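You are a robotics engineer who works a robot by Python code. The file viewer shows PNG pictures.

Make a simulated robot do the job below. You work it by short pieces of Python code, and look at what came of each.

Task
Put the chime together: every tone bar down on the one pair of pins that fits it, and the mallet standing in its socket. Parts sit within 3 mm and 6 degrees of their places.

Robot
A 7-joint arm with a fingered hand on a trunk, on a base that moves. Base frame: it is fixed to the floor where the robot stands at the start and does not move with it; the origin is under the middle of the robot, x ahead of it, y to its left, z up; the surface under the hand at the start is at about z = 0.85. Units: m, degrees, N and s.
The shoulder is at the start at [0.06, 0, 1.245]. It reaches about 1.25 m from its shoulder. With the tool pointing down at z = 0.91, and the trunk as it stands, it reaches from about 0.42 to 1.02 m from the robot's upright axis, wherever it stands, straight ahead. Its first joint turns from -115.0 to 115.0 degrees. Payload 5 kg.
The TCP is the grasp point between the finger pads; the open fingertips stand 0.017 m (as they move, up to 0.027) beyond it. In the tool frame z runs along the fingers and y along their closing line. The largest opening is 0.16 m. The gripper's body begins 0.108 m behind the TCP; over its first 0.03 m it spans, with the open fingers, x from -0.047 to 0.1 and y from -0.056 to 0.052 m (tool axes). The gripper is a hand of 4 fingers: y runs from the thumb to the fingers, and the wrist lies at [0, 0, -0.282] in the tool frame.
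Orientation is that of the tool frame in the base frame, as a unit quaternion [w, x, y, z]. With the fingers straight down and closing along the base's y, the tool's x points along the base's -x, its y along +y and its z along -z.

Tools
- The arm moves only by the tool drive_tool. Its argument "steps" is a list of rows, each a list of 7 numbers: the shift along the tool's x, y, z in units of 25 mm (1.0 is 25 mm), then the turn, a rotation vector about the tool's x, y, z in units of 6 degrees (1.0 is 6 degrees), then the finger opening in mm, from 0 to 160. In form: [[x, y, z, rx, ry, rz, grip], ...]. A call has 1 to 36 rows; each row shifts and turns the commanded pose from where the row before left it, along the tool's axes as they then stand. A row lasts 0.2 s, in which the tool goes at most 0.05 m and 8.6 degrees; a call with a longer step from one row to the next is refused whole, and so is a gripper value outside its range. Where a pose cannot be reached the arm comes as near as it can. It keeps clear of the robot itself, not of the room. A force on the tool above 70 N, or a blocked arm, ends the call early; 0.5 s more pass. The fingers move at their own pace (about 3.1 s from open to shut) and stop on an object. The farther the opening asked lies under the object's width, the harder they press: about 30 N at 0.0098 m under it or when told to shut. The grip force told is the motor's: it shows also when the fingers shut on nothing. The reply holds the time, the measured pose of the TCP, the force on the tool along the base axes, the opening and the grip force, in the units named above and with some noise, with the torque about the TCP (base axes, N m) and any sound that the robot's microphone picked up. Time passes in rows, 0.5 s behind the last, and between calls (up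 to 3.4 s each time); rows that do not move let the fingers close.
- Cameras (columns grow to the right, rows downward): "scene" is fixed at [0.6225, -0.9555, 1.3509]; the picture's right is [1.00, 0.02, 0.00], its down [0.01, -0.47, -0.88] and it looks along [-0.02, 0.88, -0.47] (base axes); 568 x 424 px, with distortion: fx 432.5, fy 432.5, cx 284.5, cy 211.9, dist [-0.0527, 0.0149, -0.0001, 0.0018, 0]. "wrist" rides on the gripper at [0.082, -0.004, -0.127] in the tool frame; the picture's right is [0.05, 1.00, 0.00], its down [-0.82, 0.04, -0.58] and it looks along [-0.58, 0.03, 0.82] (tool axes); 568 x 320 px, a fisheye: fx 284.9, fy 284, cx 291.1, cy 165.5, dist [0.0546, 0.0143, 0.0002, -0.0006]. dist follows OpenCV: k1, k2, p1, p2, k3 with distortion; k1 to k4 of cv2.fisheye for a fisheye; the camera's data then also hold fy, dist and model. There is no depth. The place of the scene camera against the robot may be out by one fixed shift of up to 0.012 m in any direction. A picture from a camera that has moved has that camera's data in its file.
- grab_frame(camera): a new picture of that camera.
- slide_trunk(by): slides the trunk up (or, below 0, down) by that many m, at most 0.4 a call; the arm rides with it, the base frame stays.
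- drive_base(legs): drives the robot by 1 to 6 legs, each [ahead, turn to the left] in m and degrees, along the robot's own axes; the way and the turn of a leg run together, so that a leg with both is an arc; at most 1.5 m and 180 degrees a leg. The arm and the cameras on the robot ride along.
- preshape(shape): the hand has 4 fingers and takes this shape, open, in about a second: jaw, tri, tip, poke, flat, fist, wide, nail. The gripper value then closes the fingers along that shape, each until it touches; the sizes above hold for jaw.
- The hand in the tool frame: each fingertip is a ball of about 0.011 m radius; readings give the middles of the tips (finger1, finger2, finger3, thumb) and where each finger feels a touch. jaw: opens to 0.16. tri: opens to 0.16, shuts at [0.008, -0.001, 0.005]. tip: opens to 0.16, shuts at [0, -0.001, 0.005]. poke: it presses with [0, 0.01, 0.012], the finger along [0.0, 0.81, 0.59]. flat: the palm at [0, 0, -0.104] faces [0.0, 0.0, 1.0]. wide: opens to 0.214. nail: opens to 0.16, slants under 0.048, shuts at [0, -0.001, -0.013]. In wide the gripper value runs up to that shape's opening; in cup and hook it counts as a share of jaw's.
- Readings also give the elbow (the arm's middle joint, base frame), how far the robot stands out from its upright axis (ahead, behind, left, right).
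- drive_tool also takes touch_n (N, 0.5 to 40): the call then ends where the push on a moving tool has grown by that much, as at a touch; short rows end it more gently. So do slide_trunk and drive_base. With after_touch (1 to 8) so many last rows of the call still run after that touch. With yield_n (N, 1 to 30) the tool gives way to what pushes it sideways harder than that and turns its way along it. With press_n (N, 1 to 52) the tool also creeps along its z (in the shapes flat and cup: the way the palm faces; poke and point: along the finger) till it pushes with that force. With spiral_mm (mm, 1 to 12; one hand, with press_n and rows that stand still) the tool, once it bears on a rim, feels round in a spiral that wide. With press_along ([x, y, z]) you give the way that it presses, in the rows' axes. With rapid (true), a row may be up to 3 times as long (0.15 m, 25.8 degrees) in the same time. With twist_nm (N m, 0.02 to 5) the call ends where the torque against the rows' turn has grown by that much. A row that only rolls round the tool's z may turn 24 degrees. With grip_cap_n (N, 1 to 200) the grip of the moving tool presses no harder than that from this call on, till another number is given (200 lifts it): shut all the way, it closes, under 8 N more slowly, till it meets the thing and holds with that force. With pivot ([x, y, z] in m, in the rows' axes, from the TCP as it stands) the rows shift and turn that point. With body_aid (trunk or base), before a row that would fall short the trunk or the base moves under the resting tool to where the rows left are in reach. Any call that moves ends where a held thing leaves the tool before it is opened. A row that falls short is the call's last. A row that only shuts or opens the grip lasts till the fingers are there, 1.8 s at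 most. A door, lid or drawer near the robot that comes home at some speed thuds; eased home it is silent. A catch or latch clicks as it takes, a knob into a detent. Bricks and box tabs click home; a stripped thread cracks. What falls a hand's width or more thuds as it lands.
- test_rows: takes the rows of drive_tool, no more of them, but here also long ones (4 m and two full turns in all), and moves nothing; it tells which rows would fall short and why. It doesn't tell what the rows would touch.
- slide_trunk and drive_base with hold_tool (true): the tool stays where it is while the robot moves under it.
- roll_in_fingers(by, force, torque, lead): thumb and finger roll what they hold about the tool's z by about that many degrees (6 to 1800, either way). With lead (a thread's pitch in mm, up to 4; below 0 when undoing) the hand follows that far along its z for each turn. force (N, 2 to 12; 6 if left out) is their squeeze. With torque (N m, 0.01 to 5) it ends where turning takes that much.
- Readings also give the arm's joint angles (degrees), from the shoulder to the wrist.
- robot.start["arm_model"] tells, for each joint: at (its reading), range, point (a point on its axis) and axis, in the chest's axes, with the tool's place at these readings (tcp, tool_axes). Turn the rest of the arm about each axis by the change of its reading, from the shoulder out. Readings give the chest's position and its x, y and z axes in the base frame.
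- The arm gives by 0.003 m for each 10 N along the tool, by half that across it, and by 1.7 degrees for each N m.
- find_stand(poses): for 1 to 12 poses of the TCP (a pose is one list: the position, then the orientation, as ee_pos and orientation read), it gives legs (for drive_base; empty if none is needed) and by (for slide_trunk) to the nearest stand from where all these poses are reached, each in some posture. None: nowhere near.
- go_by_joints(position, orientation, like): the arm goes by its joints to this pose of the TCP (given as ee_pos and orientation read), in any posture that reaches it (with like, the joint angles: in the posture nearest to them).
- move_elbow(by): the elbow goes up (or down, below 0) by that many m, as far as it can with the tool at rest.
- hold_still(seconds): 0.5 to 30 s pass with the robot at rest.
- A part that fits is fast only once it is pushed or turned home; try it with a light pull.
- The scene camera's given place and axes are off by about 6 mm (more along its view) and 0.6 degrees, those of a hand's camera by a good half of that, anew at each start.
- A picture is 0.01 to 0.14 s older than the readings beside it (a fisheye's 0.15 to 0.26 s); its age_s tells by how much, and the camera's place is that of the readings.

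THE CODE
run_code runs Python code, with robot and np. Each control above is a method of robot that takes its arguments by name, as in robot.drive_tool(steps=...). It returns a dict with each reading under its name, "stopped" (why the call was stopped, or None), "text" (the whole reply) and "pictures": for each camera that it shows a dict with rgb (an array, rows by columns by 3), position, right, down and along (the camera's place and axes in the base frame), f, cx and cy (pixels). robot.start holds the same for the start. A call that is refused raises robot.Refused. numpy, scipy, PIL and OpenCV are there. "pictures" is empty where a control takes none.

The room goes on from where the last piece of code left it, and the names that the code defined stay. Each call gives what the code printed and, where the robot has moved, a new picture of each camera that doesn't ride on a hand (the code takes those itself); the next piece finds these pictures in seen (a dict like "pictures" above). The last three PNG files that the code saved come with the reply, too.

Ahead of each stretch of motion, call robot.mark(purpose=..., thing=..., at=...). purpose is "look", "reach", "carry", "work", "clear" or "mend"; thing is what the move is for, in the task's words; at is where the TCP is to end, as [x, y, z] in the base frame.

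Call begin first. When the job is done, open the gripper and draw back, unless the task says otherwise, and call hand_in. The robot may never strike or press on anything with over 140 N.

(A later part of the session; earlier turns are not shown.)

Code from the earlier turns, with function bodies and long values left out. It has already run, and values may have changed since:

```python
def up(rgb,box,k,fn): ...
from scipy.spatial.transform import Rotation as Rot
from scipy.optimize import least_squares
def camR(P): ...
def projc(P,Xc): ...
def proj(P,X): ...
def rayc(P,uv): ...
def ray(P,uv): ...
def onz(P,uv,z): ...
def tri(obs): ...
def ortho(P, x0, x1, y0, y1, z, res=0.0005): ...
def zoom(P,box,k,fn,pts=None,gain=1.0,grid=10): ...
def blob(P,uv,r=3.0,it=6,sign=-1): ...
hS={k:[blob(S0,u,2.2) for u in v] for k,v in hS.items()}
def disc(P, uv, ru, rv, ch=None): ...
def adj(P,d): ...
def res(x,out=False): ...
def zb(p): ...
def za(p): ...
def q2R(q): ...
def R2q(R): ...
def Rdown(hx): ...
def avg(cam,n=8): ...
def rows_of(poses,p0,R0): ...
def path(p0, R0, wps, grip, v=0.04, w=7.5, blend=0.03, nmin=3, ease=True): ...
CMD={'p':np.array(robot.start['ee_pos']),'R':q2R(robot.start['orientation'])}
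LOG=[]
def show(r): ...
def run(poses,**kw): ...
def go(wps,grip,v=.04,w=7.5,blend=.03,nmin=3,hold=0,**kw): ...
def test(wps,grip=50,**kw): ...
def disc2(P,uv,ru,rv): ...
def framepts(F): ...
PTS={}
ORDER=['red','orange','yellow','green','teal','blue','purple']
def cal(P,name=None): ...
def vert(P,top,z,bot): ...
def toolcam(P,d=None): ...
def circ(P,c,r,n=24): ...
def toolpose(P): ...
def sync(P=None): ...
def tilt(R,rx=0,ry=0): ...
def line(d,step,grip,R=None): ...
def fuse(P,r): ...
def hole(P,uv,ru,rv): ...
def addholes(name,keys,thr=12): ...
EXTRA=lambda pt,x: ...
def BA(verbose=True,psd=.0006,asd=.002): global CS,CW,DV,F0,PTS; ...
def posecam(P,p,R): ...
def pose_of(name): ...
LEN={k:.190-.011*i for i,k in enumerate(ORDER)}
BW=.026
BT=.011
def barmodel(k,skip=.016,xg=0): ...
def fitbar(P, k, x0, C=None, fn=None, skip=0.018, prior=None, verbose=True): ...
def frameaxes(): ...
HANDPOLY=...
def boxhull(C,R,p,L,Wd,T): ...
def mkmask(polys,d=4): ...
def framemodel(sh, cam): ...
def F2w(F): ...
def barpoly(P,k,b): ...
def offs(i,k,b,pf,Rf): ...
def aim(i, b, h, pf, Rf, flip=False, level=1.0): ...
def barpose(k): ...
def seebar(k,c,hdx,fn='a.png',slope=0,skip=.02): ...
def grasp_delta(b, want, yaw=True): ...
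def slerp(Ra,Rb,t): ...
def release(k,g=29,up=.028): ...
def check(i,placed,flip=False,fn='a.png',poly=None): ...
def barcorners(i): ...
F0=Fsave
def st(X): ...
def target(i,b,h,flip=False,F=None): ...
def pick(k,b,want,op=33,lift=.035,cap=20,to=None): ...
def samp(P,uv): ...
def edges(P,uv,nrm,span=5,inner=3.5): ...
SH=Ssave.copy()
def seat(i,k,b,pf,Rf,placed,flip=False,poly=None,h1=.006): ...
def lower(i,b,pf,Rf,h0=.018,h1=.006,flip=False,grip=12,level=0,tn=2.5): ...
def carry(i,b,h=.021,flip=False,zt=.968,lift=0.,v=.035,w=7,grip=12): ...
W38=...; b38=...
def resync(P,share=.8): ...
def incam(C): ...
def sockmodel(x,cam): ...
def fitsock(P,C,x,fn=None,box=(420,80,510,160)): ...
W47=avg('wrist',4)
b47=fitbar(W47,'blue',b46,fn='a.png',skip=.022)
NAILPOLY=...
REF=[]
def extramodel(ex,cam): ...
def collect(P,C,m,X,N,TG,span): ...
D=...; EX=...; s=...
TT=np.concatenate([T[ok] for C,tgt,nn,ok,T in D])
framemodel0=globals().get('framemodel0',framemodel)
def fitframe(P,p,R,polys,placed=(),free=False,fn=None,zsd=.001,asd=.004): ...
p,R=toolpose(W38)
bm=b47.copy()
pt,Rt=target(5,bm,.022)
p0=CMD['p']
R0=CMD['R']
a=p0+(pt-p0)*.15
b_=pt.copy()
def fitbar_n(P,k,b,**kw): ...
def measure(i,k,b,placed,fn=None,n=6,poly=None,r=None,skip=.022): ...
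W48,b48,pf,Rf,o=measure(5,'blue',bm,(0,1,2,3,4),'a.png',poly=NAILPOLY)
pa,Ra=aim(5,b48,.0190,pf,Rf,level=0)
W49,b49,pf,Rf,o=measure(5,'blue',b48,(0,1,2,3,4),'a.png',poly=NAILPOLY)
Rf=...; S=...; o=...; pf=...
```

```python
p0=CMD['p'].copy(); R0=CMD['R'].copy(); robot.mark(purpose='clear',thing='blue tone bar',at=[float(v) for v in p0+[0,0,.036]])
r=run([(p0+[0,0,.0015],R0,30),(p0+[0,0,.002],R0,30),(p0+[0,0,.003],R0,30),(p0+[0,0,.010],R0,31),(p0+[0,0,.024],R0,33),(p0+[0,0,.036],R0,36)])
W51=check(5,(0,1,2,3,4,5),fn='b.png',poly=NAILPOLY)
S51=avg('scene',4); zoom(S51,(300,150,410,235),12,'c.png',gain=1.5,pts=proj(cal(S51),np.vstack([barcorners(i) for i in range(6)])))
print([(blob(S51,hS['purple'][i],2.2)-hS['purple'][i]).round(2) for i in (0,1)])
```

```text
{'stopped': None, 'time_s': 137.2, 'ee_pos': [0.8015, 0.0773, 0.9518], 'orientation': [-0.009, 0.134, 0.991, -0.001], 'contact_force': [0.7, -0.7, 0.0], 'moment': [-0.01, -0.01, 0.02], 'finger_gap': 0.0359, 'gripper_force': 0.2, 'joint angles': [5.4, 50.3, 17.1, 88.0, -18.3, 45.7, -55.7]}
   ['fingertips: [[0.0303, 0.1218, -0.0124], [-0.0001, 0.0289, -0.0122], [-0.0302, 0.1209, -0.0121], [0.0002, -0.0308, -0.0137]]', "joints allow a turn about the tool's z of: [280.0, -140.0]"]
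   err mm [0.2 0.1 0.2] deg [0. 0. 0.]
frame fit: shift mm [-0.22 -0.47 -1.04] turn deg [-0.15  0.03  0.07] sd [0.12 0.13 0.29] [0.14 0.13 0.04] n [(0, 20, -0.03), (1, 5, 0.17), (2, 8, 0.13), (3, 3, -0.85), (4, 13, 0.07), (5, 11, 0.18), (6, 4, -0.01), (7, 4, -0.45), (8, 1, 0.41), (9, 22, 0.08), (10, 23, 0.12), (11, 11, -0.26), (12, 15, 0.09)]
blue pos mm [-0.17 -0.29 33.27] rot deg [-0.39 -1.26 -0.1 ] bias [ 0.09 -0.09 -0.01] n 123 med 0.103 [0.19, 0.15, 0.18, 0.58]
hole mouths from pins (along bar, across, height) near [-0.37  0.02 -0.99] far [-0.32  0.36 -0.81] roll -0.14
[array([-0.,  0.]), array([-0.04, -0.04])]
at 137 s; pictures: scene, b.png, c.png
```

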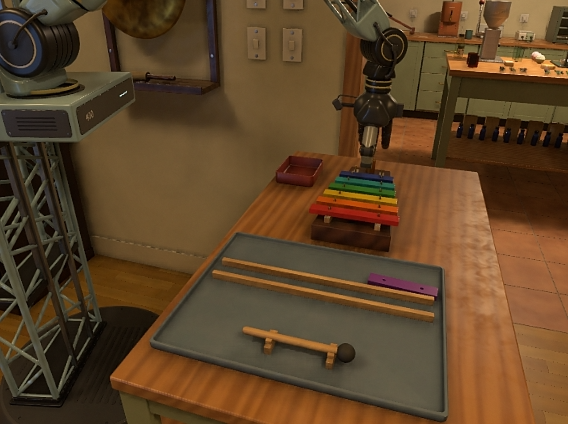

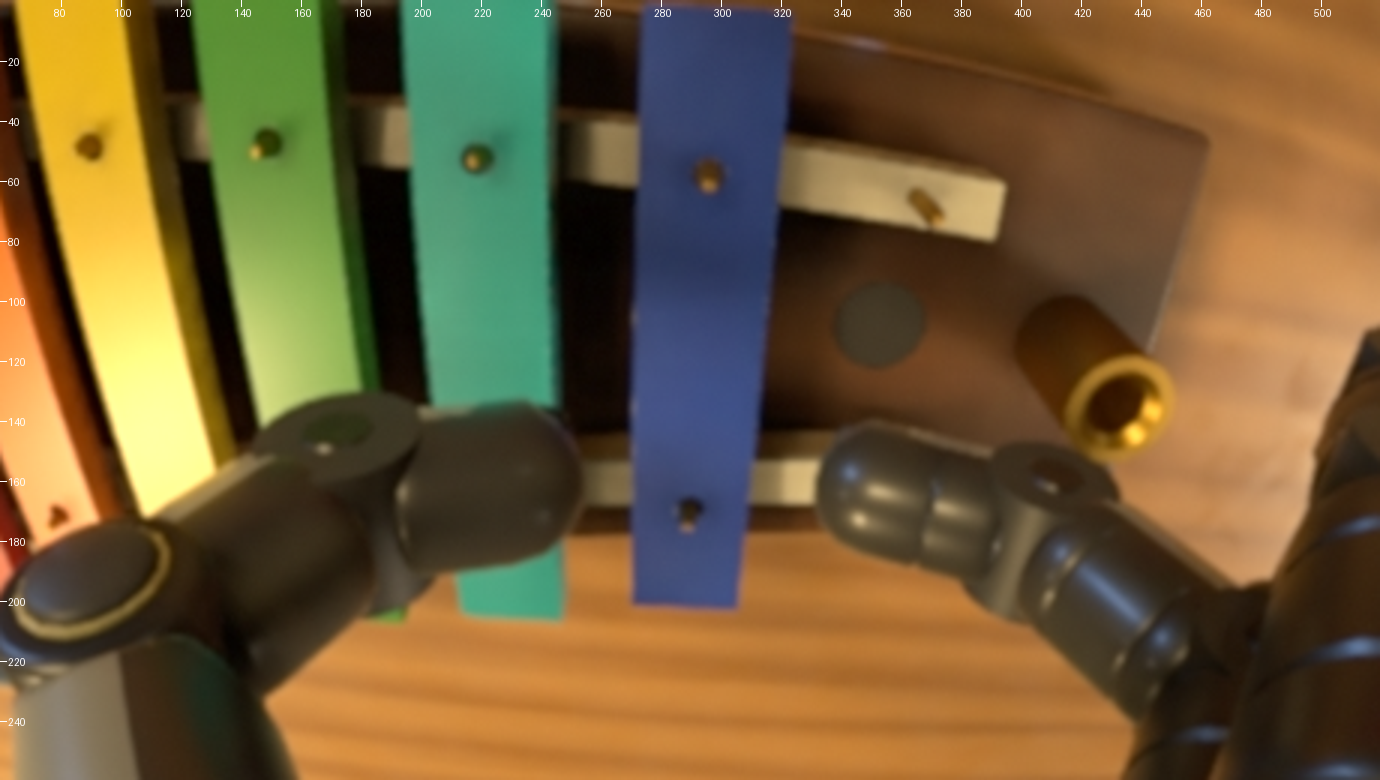

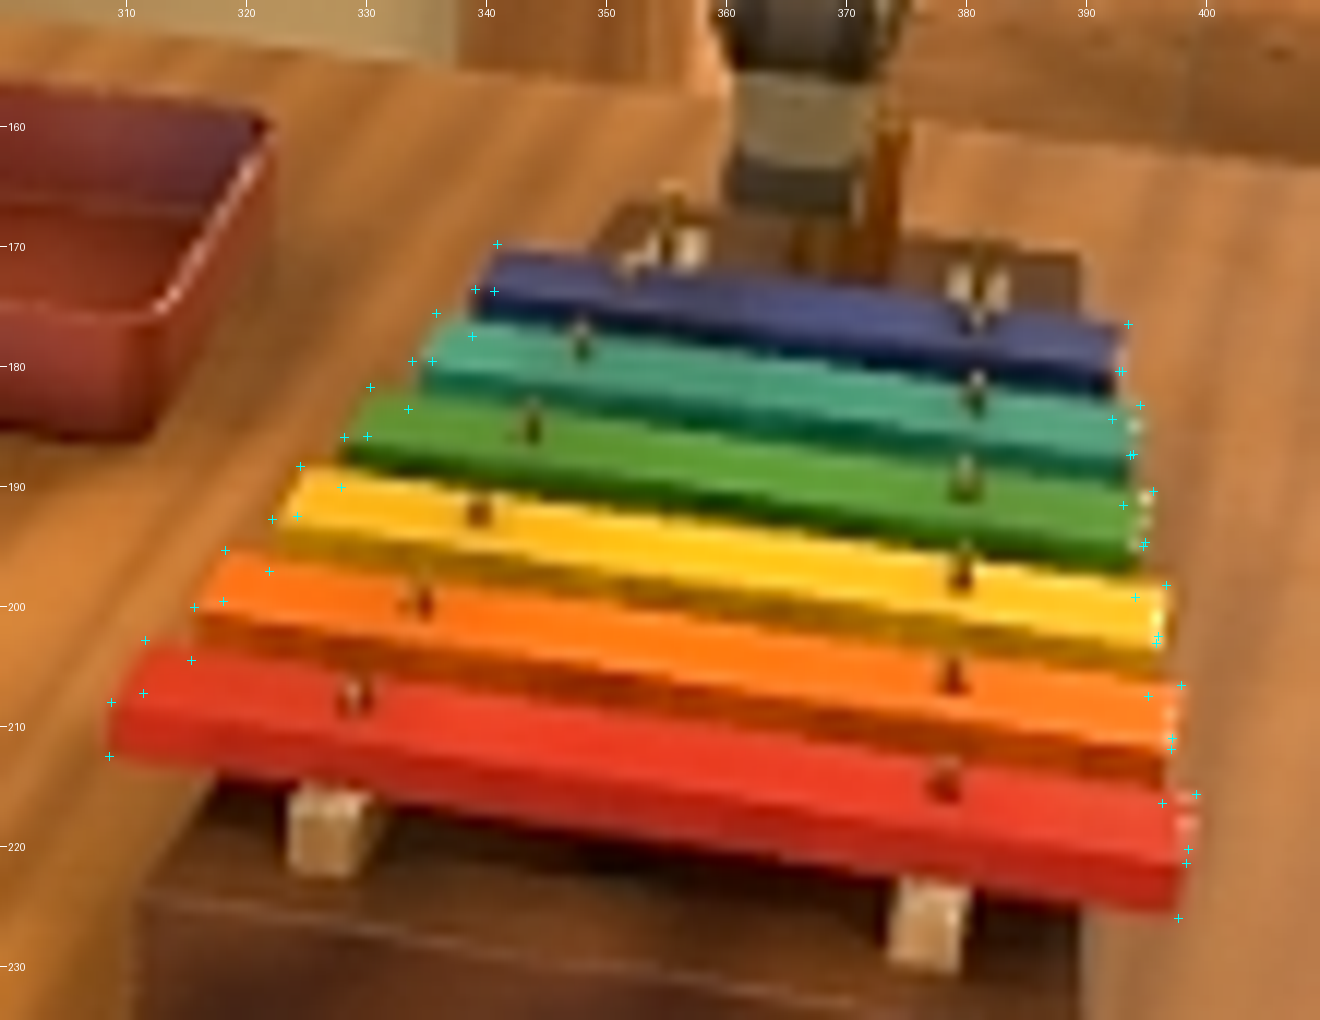

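```python
resync(W51,.7)
c,ax,hd=barpose('purple'); Rg=Rdown(hd+90); g=PTS[('purple',1)]-ax*.079+[0,0,.017]
wps=[(CMD['p']+[0,-.04,.022],slerp(CMD['R'],Rg,.1)),(g+[0,0.03,.075],slerp(CMD['R'],Rg,.96)),(g+[0,0,.018],Rg)]
test(wps,136)
robot.mark(purpose='reach',thing='purple tone bar',at=[float(v) for v in g])
r=go(wps,lambda t:36 if t<.12 else 136,hold=2)
W52=avg('wrist',5); p,R=toolpose(fuse(W52,r))
zoom(W52,(0,0,568,320),3,'a.png',grid=20,gain=1.4,pts=proj(posecam(W52,p,R),[PTS[('purple',0)],PTS[('purple',1)]]))
S=avg('scene',3); zoom(S,(310,200,490,320),8,'c.png',gain=1.8)
```

```text
16 every row is in reach
fingertips at the last pose, as now bent (base frame): [[0.899, -0.306, 0.915], [0.801, -0.302, 0.914], [0.877, -0.362, 0.914], [0.745, -0.281, 0.916]]
{'stopped': None, 'time_s': 141.0, 'ee_pos': [0.7741, -0.2926, 0.9017], 'orientation': [-0.001, 0.821, 0.571, -0.003], 'contact_force': [1.0, 0.2, -0.5], 'moment': [0.01, -0.02, 0.03], 'finger_gap': 0.136, 'gripper_force': 0.1, 'joint angles': [19.1, 54.9, -4.8, 83.2, 5.3, 42.5, -5.3]}
   ['mean force: [0.15, -0.56, 0.0]', 'fingertips: [[0.0302, 0.1228, -0.0125], [-0.0004, 0.0784, 0.0067], [-0.0301, 0.1247, -0.0152], [-0.0003, -0.0812, 0.0044]]', "joints allow a turn about the tool's z of: [210.0, -210.0]"]
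   err mm [-2.1 -1.2 -1. ] deg [-0.1   0.35 -0.23]
at 141 s; pictures: scene, a.png, c.png
```

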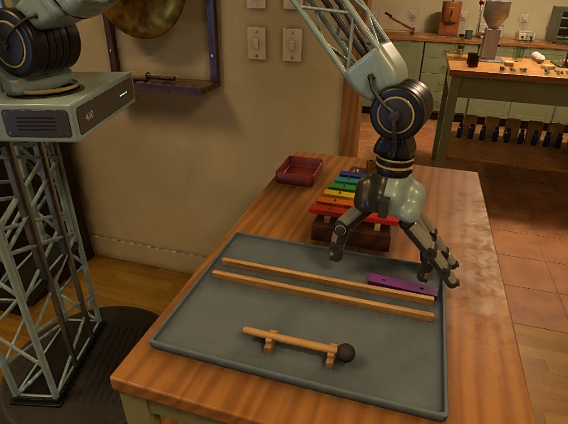

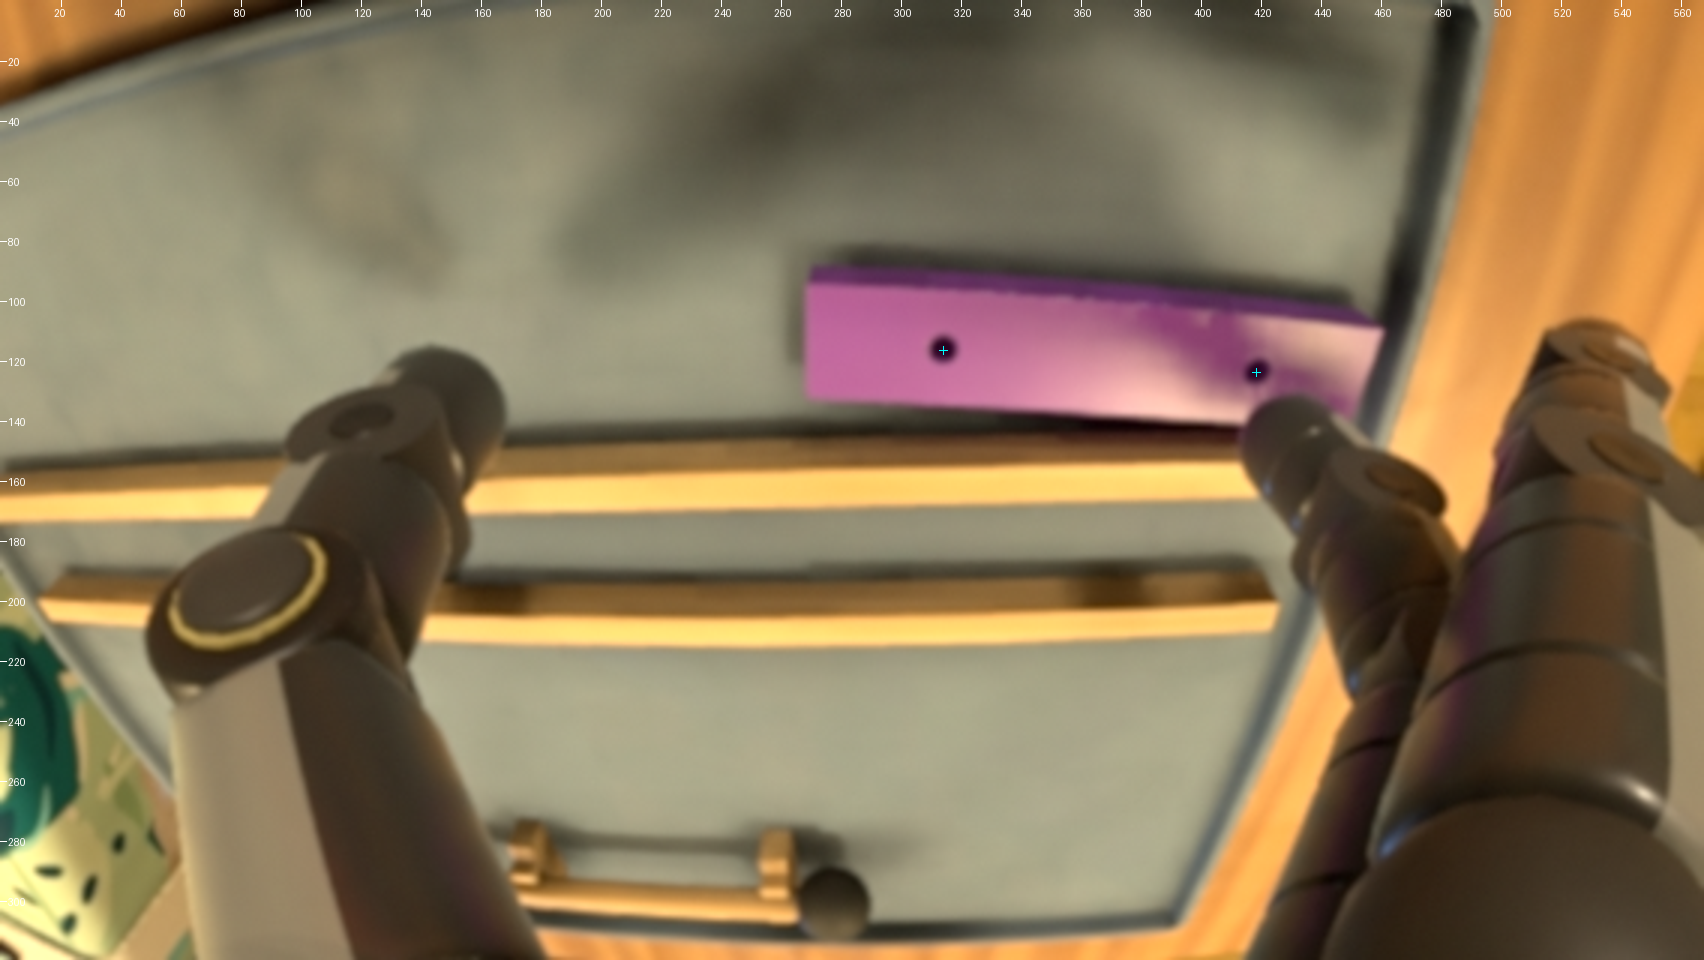

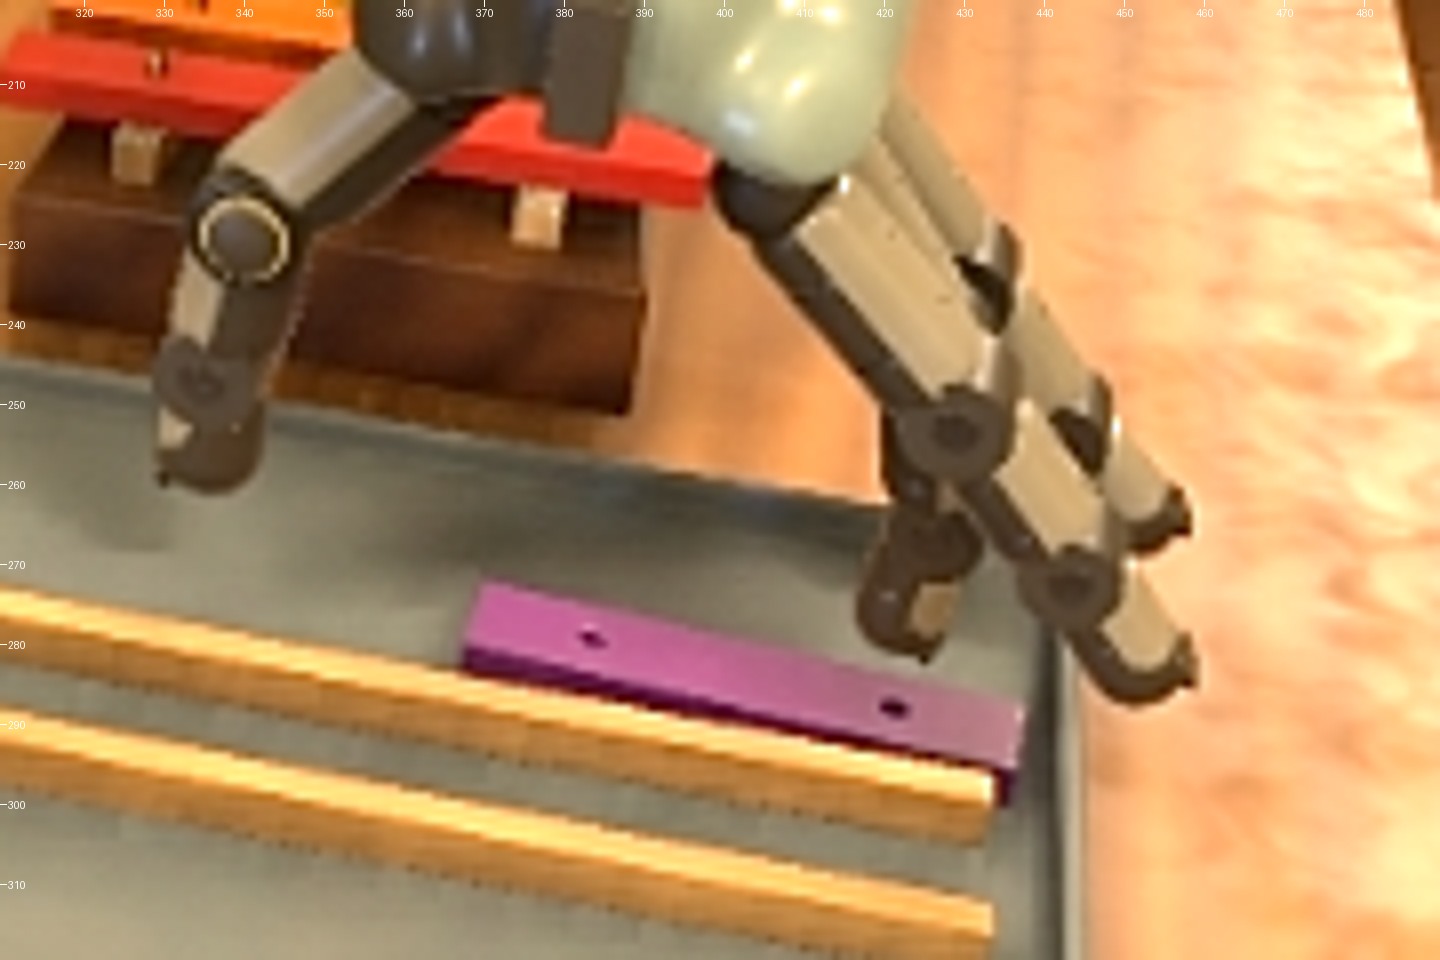

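```python
resync(W52,1.)
h1=onz(posecam(W52,p,R),hole(W52,(418.5,123.4),4,4)[0],PTS[('purple',1)][2])[0]; print(h1,PTS[('purple',1)])
g=h1-Rg@np.array([0,.0784,.017])
ps=path(CMD['p'],CMD['R'],[(g+[0,0,.005],Rg)],136,v=.005)+[(g+[0,0,.004-.001*j],Rg,136) for j in range(8)]
r=run(ps,touch_n=2.5)
S=avg('scene',3); zoom(S,(310,200,490,320),8,'c.png',gain=1.8)
```

```text
[ 0.8506 -0.3185  0.8678] [ 0.8504 -0.3186  0.8678]
{'stopped': "stopped in row 13: the force on the tool changed by as much as was asked; the commanded pose now lies on the row's line, as far along as the tool got", 'time_s': 144.2, 'ee_pos': [0.7772, -0.2919, 0.8842], 'orientation': [0.002, 0.821, 0.571, -0.001], 'contact_force': [0.1, 1.0, 1.1], 'moment': [-0.03, -0.04, 0.03], 'finger_gap': 0.1364, 'gripper_force': 0.1, 'joint angles': [19.2, 56.5, -4.5, 82.7, 5.5, 40.9, -5.4]}
   ['fingertips: [[0.0302, 0.1228, -0.0125], [0.0006, 0.079, 0.0053], [-0.0301, 0.1247, -0.0152], [-0.0003, -0.0812, 0.0044]]', 'touch: [-, [0.0025, 0.0861, 0.0171], -, -]', "joints allow a turn about the tool's z of: [210.0, -210.0]", "stopped in row 13: the force on the tool changed by as much as was asked; the commanded pose now lies on the row's line, as far along as the tool got"]
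   err mm [ 0.2 -0.4  2.4] deg [-0.25 -0.04 -0.23]
at 144 s; pictures: scene, c.png
```

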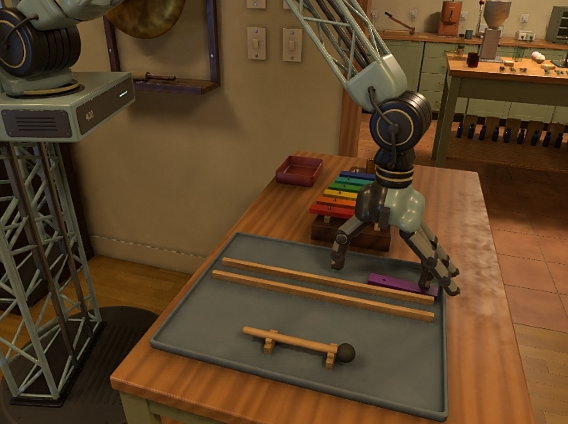

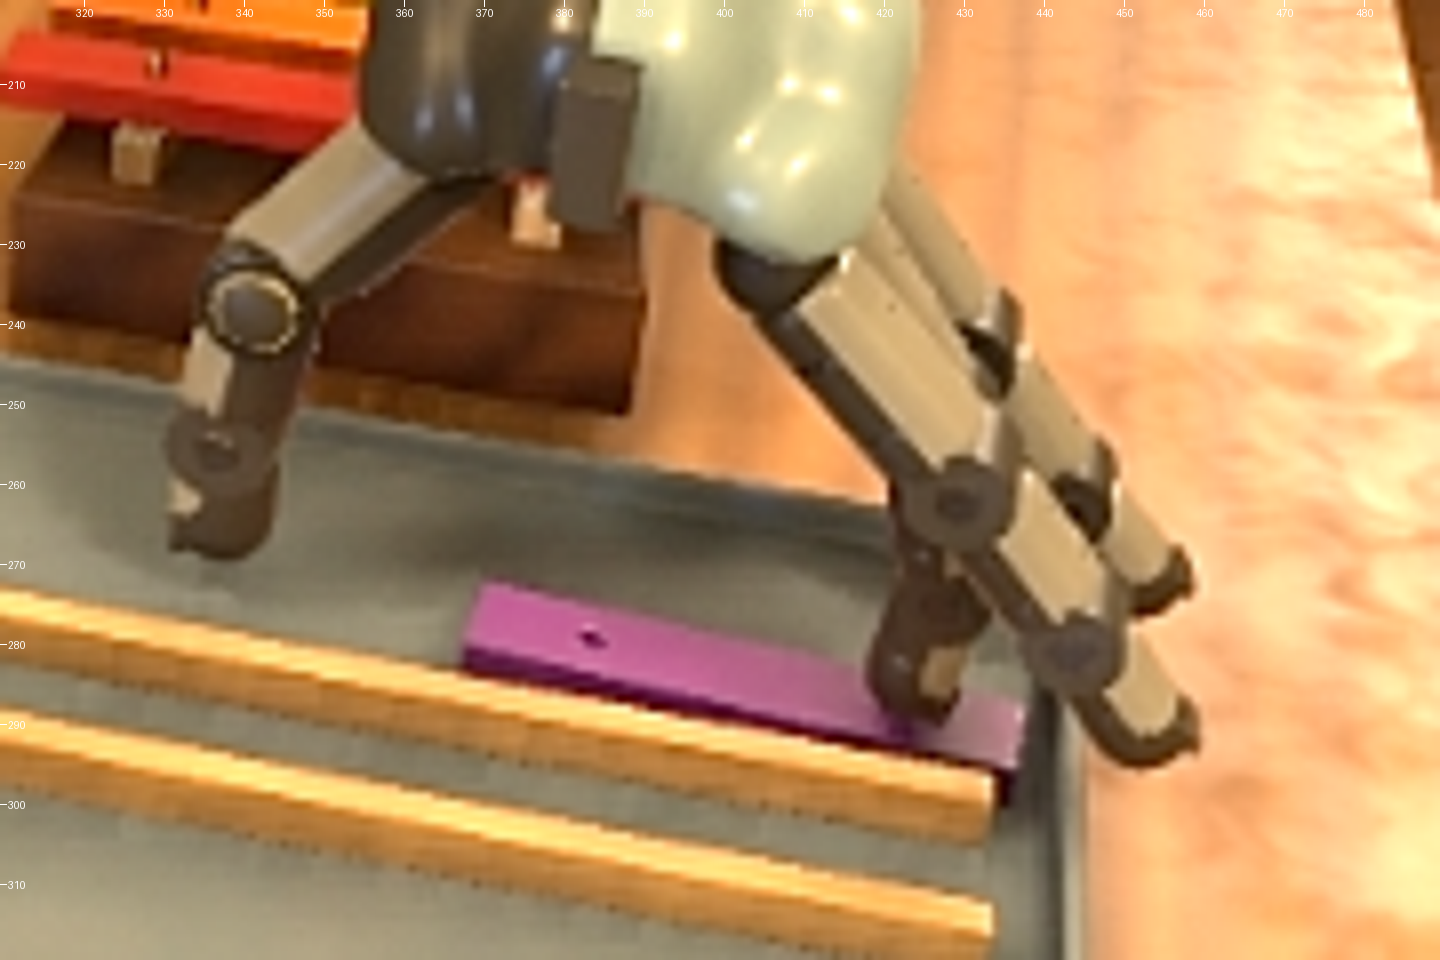

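```python
robot.mark(purpose='work',thing='purple tone bar',at=[float(v) for v in CMD['p']-ax*.04])
ps=[(CMD['p'].copy(),CMD['R'],136)]*2+line(-ax*.012,.003,136)
r=run(ps,press_n=4)
S=avg('scene',3); zoom(S,(310,200,490,320),8,'c.png',gain=1.8,pts=hS['purple'])
W53=avg('wrist',3); zoom(W53,(200,60,520,220),4,'a.png',grid=20,gain=1.4)
```

```text
{'stopped': None, 'time_s': 145.9, 'ee_pos': [0.7666, -0.2872, 0.883], 'orientation': [0.006, 0.821, 0.571, 0.003], 'contact_force': [0.6, -1.1, 2.8], 'moment': [-0.15, -0.33, -0.01], 'finger_gap': 0.1381, 'gripper_force': 0.1, 'joint angles': [19.2, 55.4, -4.4, 85.5, 5.5, 38.6, -5.6]}
   ['fingertips: [[0.0302, 0.1228, -0.0125], [-0.0003, 0.0798, 0.0052], [-0.0301, 0.1247, -0.0152], [-0.0003, -0.0812, 0.0044]]', 'touch: [-, [0.0013, 0.0876, 0.0168], -, -]', "joints allow a turn about the tool's z of: [210.0, -210.0]"]
   err mm [ 0.7  0.6 -1.2] deg [-0.11 -0.64  0.  ]
at 146 s; pictures: scene, c.png, a.png
```

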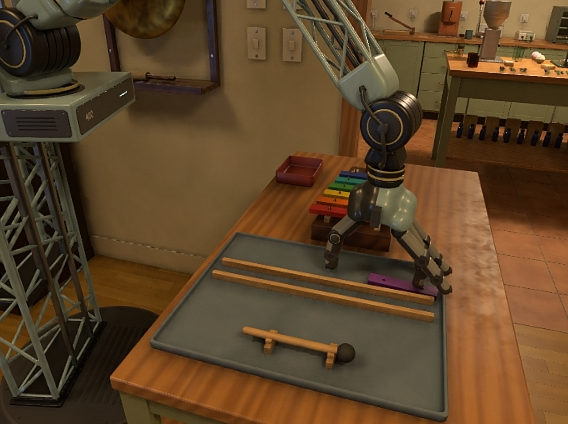

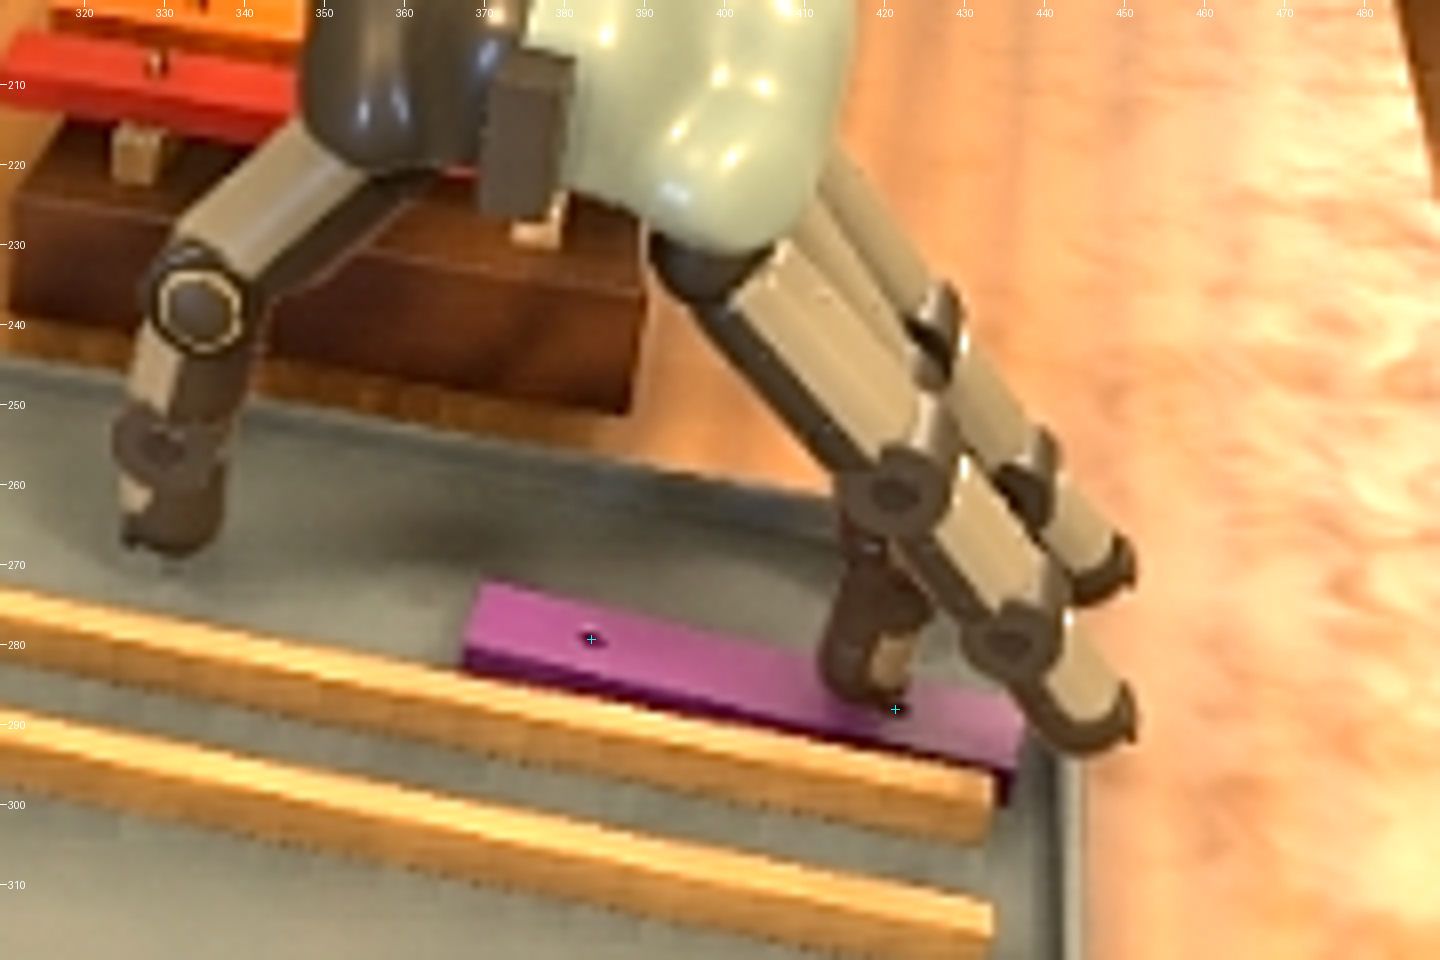

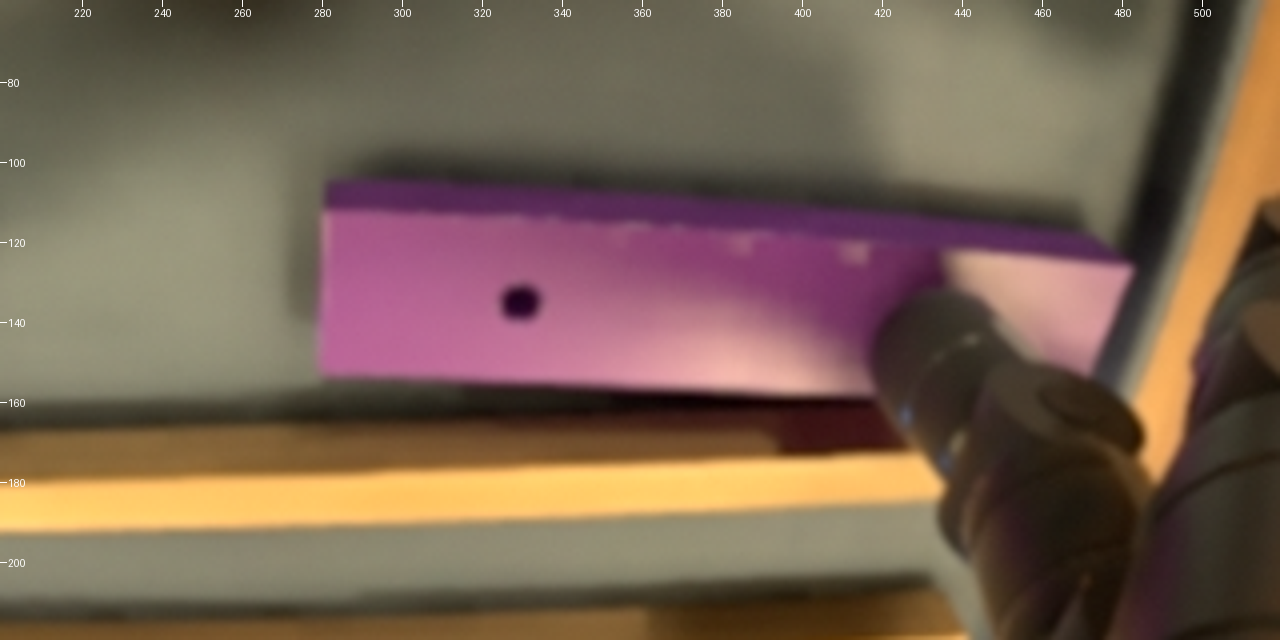

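```python
robot.mark(purpose='mend',thing='purple tone bar',at=[float(v) for v in CMD['p']])
g=h1-Rg@np.array([0,.0897,.0175])
p0=CMD['p'].copy()
ps=[(p0+[0,0,.004],Rg,138),(g+[0,0,.003],Rg,160),(g+[0,0,.003],Rg,160),(g+[0,0,.003],Rg,160),(g+[0,0,.003],Rg,160)]+[(g+[0,0,.002-.001*j],Rg,160) for j in range(7)]
r=run(ps,touch_n=2.5)
S=avg('scene',3); zoom(S,(310,200,490,320),8,'c.png',gain=1.8,pts=hS['purple'])
```

```text
{'stopped': "stopped in row 11: the force on the tool changed by as much as was asked; the commanded pose now lies on the row's line, as far along as the tool got", 'time_s': 148.6, 'ee_pos': [0.7657, -0.2876, 0.8828], 'orientation': [0.0, 0.819, 0.574, 0.002], 'contact_force': [-0.9, 0.8, 0.9], 'moment': [0.0, -0.09, -0.01], 'finger_gap': 0.16, 'gripper_force': 0.0, 'joint angles': [19.5, 55.6, -4.1, 84.9, 5.5, 39.7, -6.2]}
   ['fingertips: [[0.0302, 0.1228, -0.0125], [-0.0005, 0.0908, 0.0065], [-0.0301, 0.1247, -0.0152], [-0.0003, -0.0928, 0.0041]]', 'touch: [-, [-0.0004, 0.0921, 0.0155], -, -]', "joints allow a turn about the tool's z of: [210.0, -210.0]", "stopped in row 11: the force on the tool changed by as much as was asked; the commanded pose now lies on the row's line, as far along as the tool got"]
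   err mm [-0.7  0.   1.5] deg [ 0.13 -0.19  0.18]
at 149 s; pictures: scene, c.png
```

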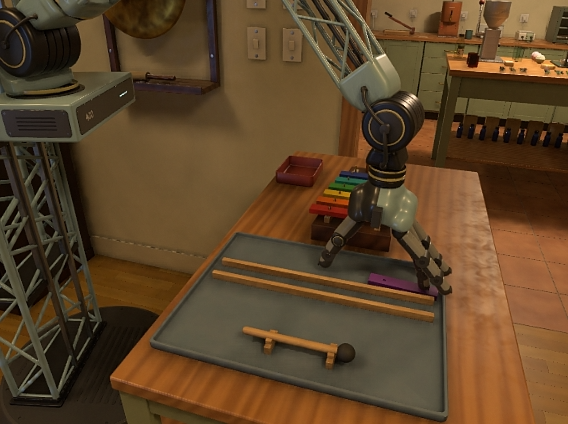

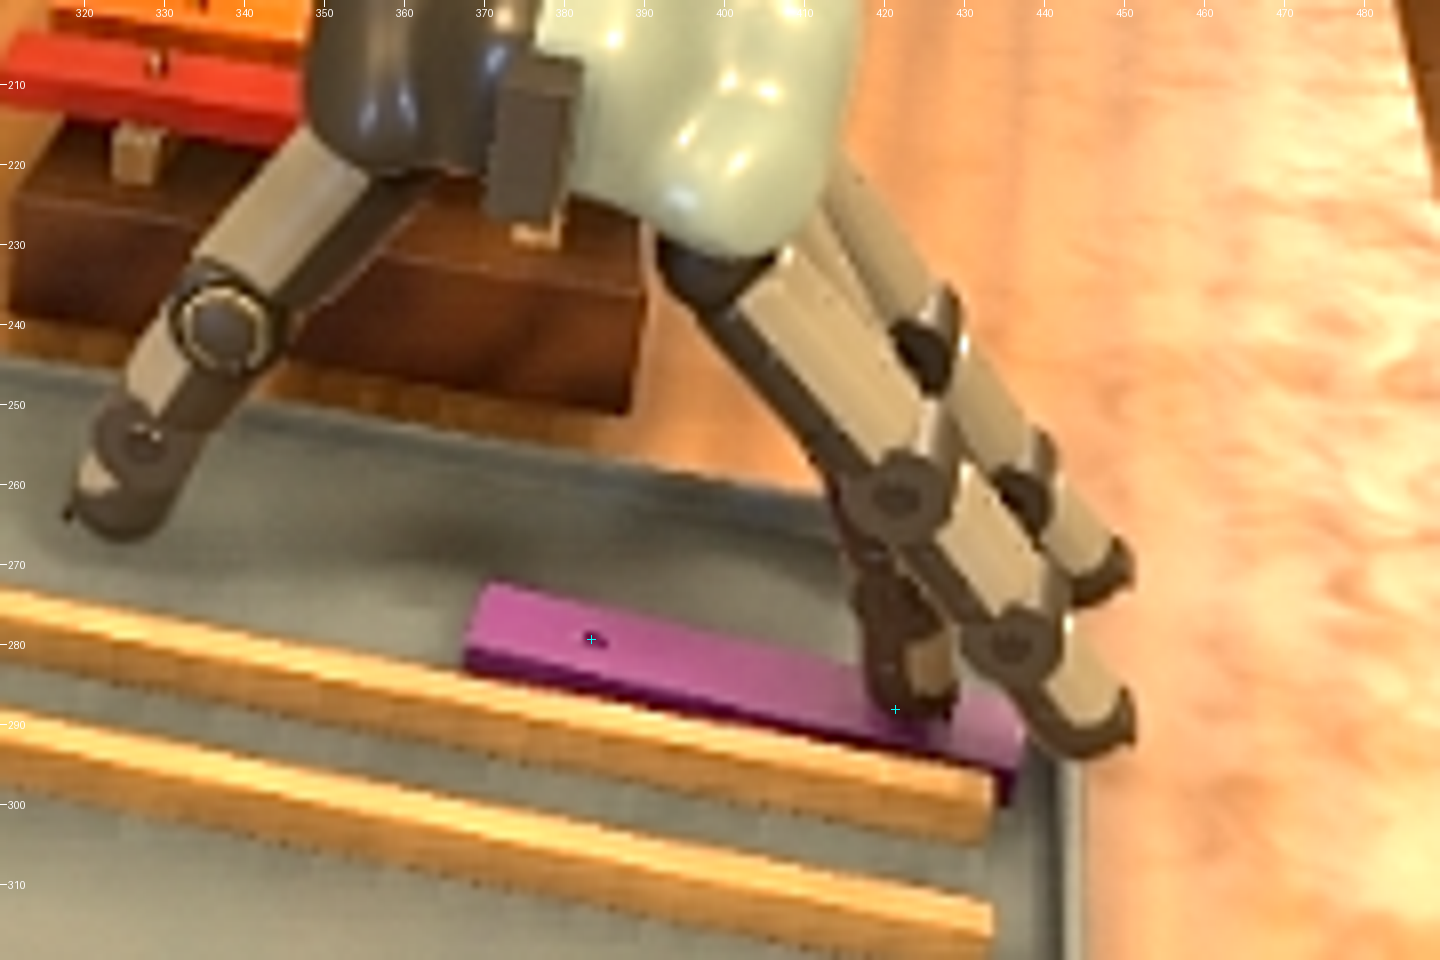

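```python
robot.mark(purpose='work',thing='purple tone bar',at=[float(v) for v in CMD['p']-ax*.042])
ps=[(CMD['p'].copy(),CMD['R'],160)]*2+line(-ax*.016,.004,160)
r=run(ps,press_n=3)
S=avg('scene',3); u=blob(S,proj(cal(S),PTS[('purple',0)]-ax*.014)[0],3); moved=(PTS[('purple',0)]-onz(cal(S),u,.8678)[0])@ax; print('moved',moved)
zoom(S,(310,200,490,320),8,'c.png',gain=1.8,pts=list(hS['purple'])+[u])
W54=avg('wrist',3); zoom(W54,(100,60,520,220),4,'a.png',grid=20,gain=1.4)
```

```text
{'stopped': None, 'time_s': 150.3, 'ee_pos': [0.7522, -0.2834, 0.8822], 'orientation': [0.001, 0.819, 0.574, 0.002], 'contact_force': [1.0, 0.3, 2.8], 'moment': [-0.12, -0.24, 0.01], 'finger_gap': 0.16, 'gripper_force': 0.1, 'joint angles': [19.6, 54.3, -4.0, 88.1, 5.5, 37.5, -6.4]}
   ['fingertips: [[0.0302, 0.1228, -0.0125], [-0.0004, 0.091, 0.0061], [-0.0301, 0.1247, -0.0152], [-0.0003, -0.0928, 0.0041]]', 'touch: [-, [0.0003, 0.0916, 0.0152], -, -]', "joints allow a turn about the tool's z of: [220.0, -210.0]"]
   err mm [ 1.5 -1.3 -0.6] deg [-0.09 -0.07 -0.  ]
moved 0.015723909218360275
at 150 s; pictures: scene, c.png, a.png
```

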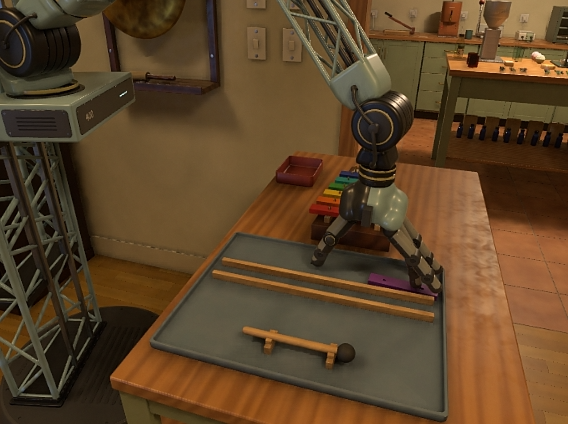

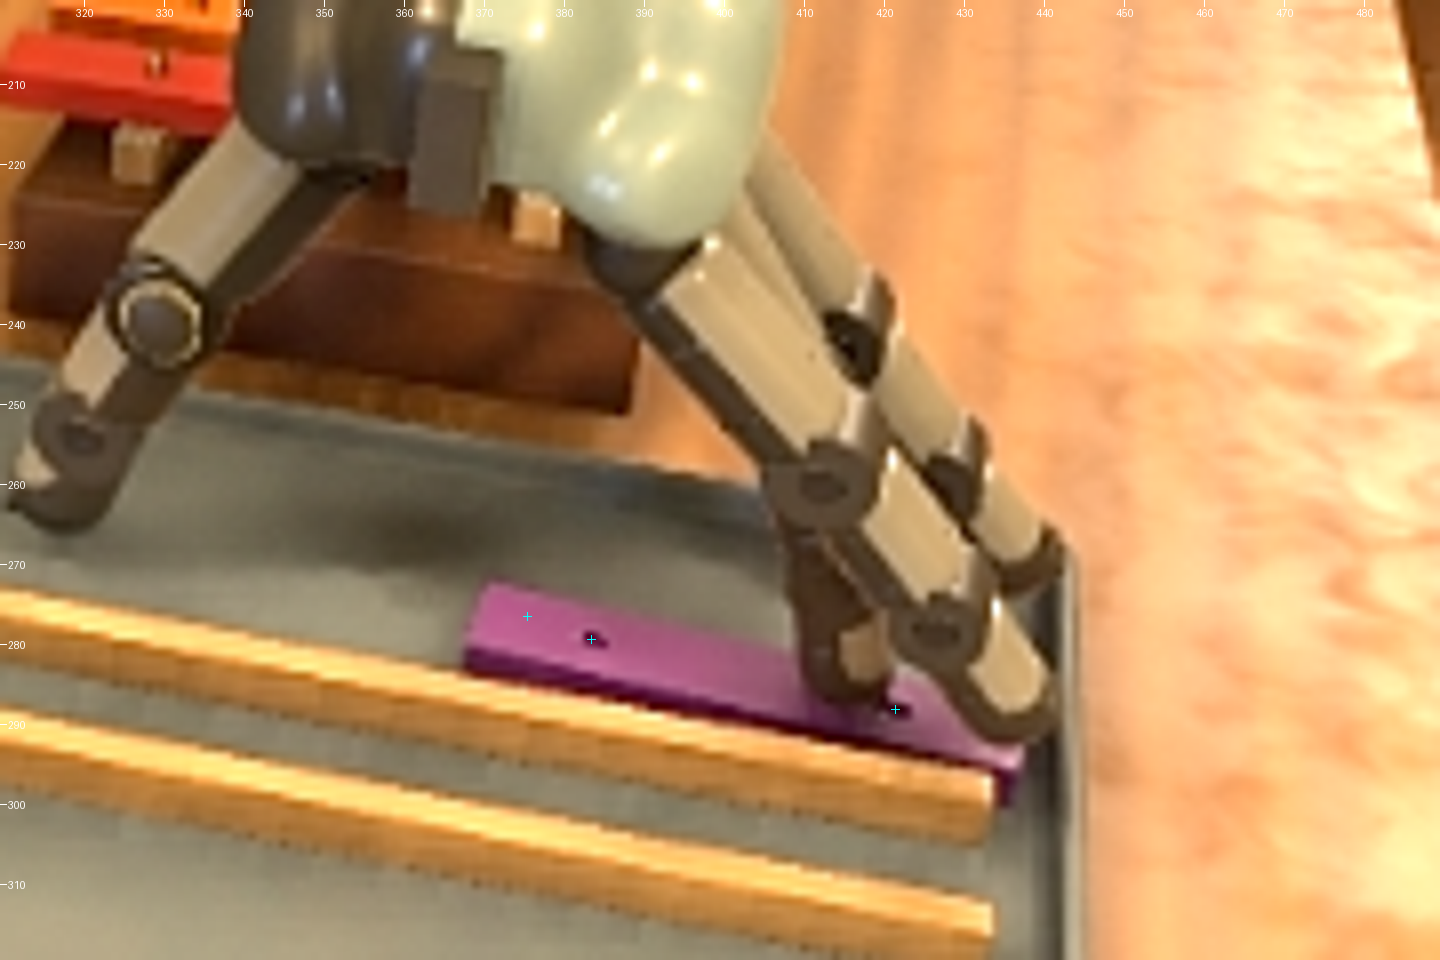

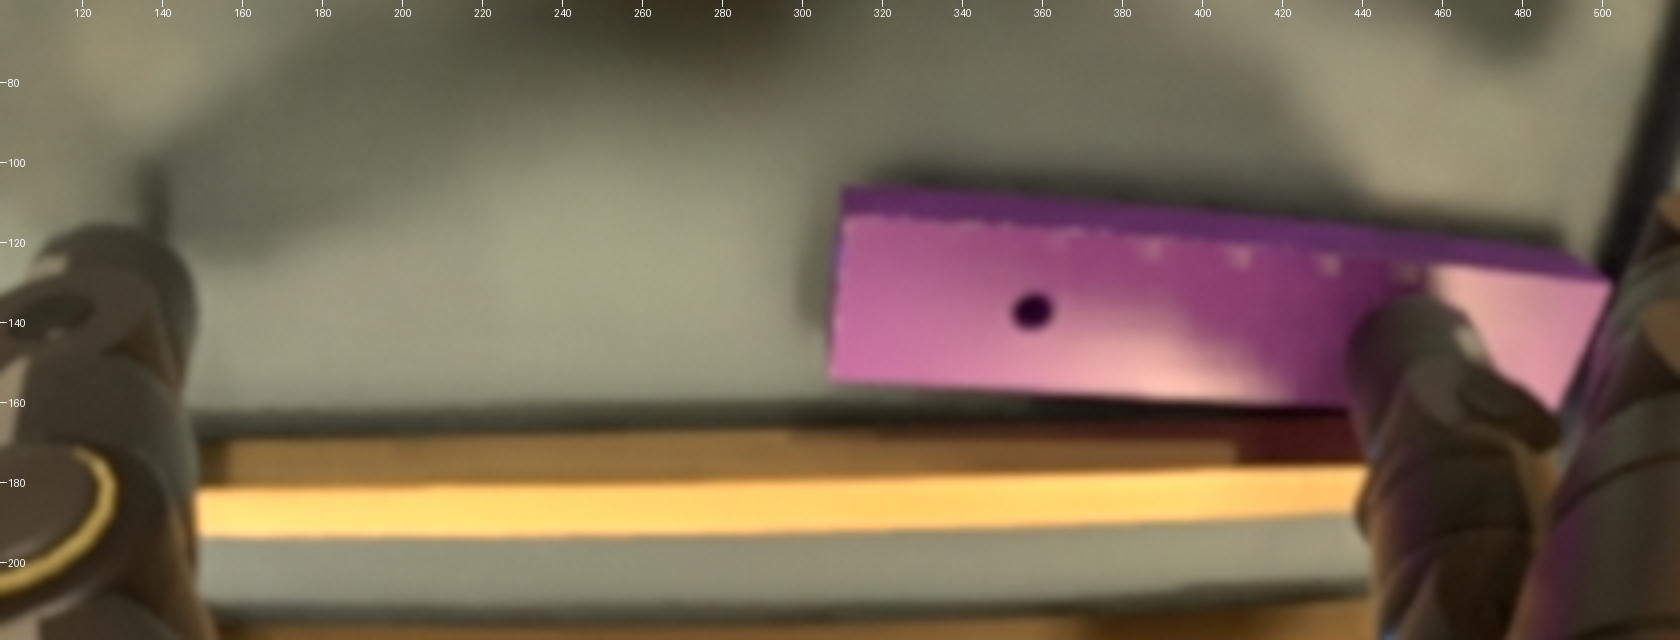

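```python
S54=S; zf=PTS[('purple',0)][2]
hp=onz(cal(S54),[blob(S54,hS['purple'][i],2.2) for i in (0,1)],zf); print(hp-[PTS[('purple',0)],PTS[('purple',1)]])
zoom(W52,(420,50,510,170),9,'a.png',gain=1.6)
zoom(S51,(415,262,455,310),22,'b.png',gain=1.6,grid=5)
p,R=toolpose(fuse(W52,[q for q in LOG if abs(q['time_s']-141.0)<.06][0])); C52=posecam(W52,p,R)
for z in (.864,.866,.868): print(z,st(onz(C52,[(474,90),(471,108),(477,90),(480,90)],z)).round(1).tolist(), st(onz(cal(S51),[(442.3,290),(443.7,290),(445,290)],z)).round(1).tolist())
print('end',st(onz(C52,[(460.5,108.5),(452,135)],zf)).round(1).tolist(),st(PTS[('purple',1)]+ax*.0278))
```

```text
[[ 0.0001 -0.0002  0.    ]
 [ 0.0011 -0.001  -0.    ]]
0.864 [[72.4, 942.8, 864.0], [59.4, 944.2, 864.0], [72.6, 945.1, 864.0], [72.7, 947.6, 864.0]] [[59.6, 941.7, 864.0], [60.4, 944.2, 864.0], [61.1, 946.5, 864.0]]
0.866 [[73.2, 941.3, 866.0], [60.3, 942.7, 866.0], [73.3, 943.7, 866.0], [73.4, 946.1, 866.0]] [[56.8, 941.3, 866.0], [57.6, 943.8, 866.0], [58.3, 946.0, 866.0]]
0.868 [[73.9, 939.9, 868.0], [61.1, 941.3, 868.0], [74.0, 942.2, 868.0], [74.2, 944.6, 868.0]] [[54.0, 940.9, 868.0], [54.8, 943.4, 868.0], [55.5, 945.6, 868.0]]
end [[60.3, 933.3, 867.7], [40.3, 932.4, 867.7]] [[ 46.4203 932.3936 867.7809]]
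at 150 s; pictures: a.png, b.png
```

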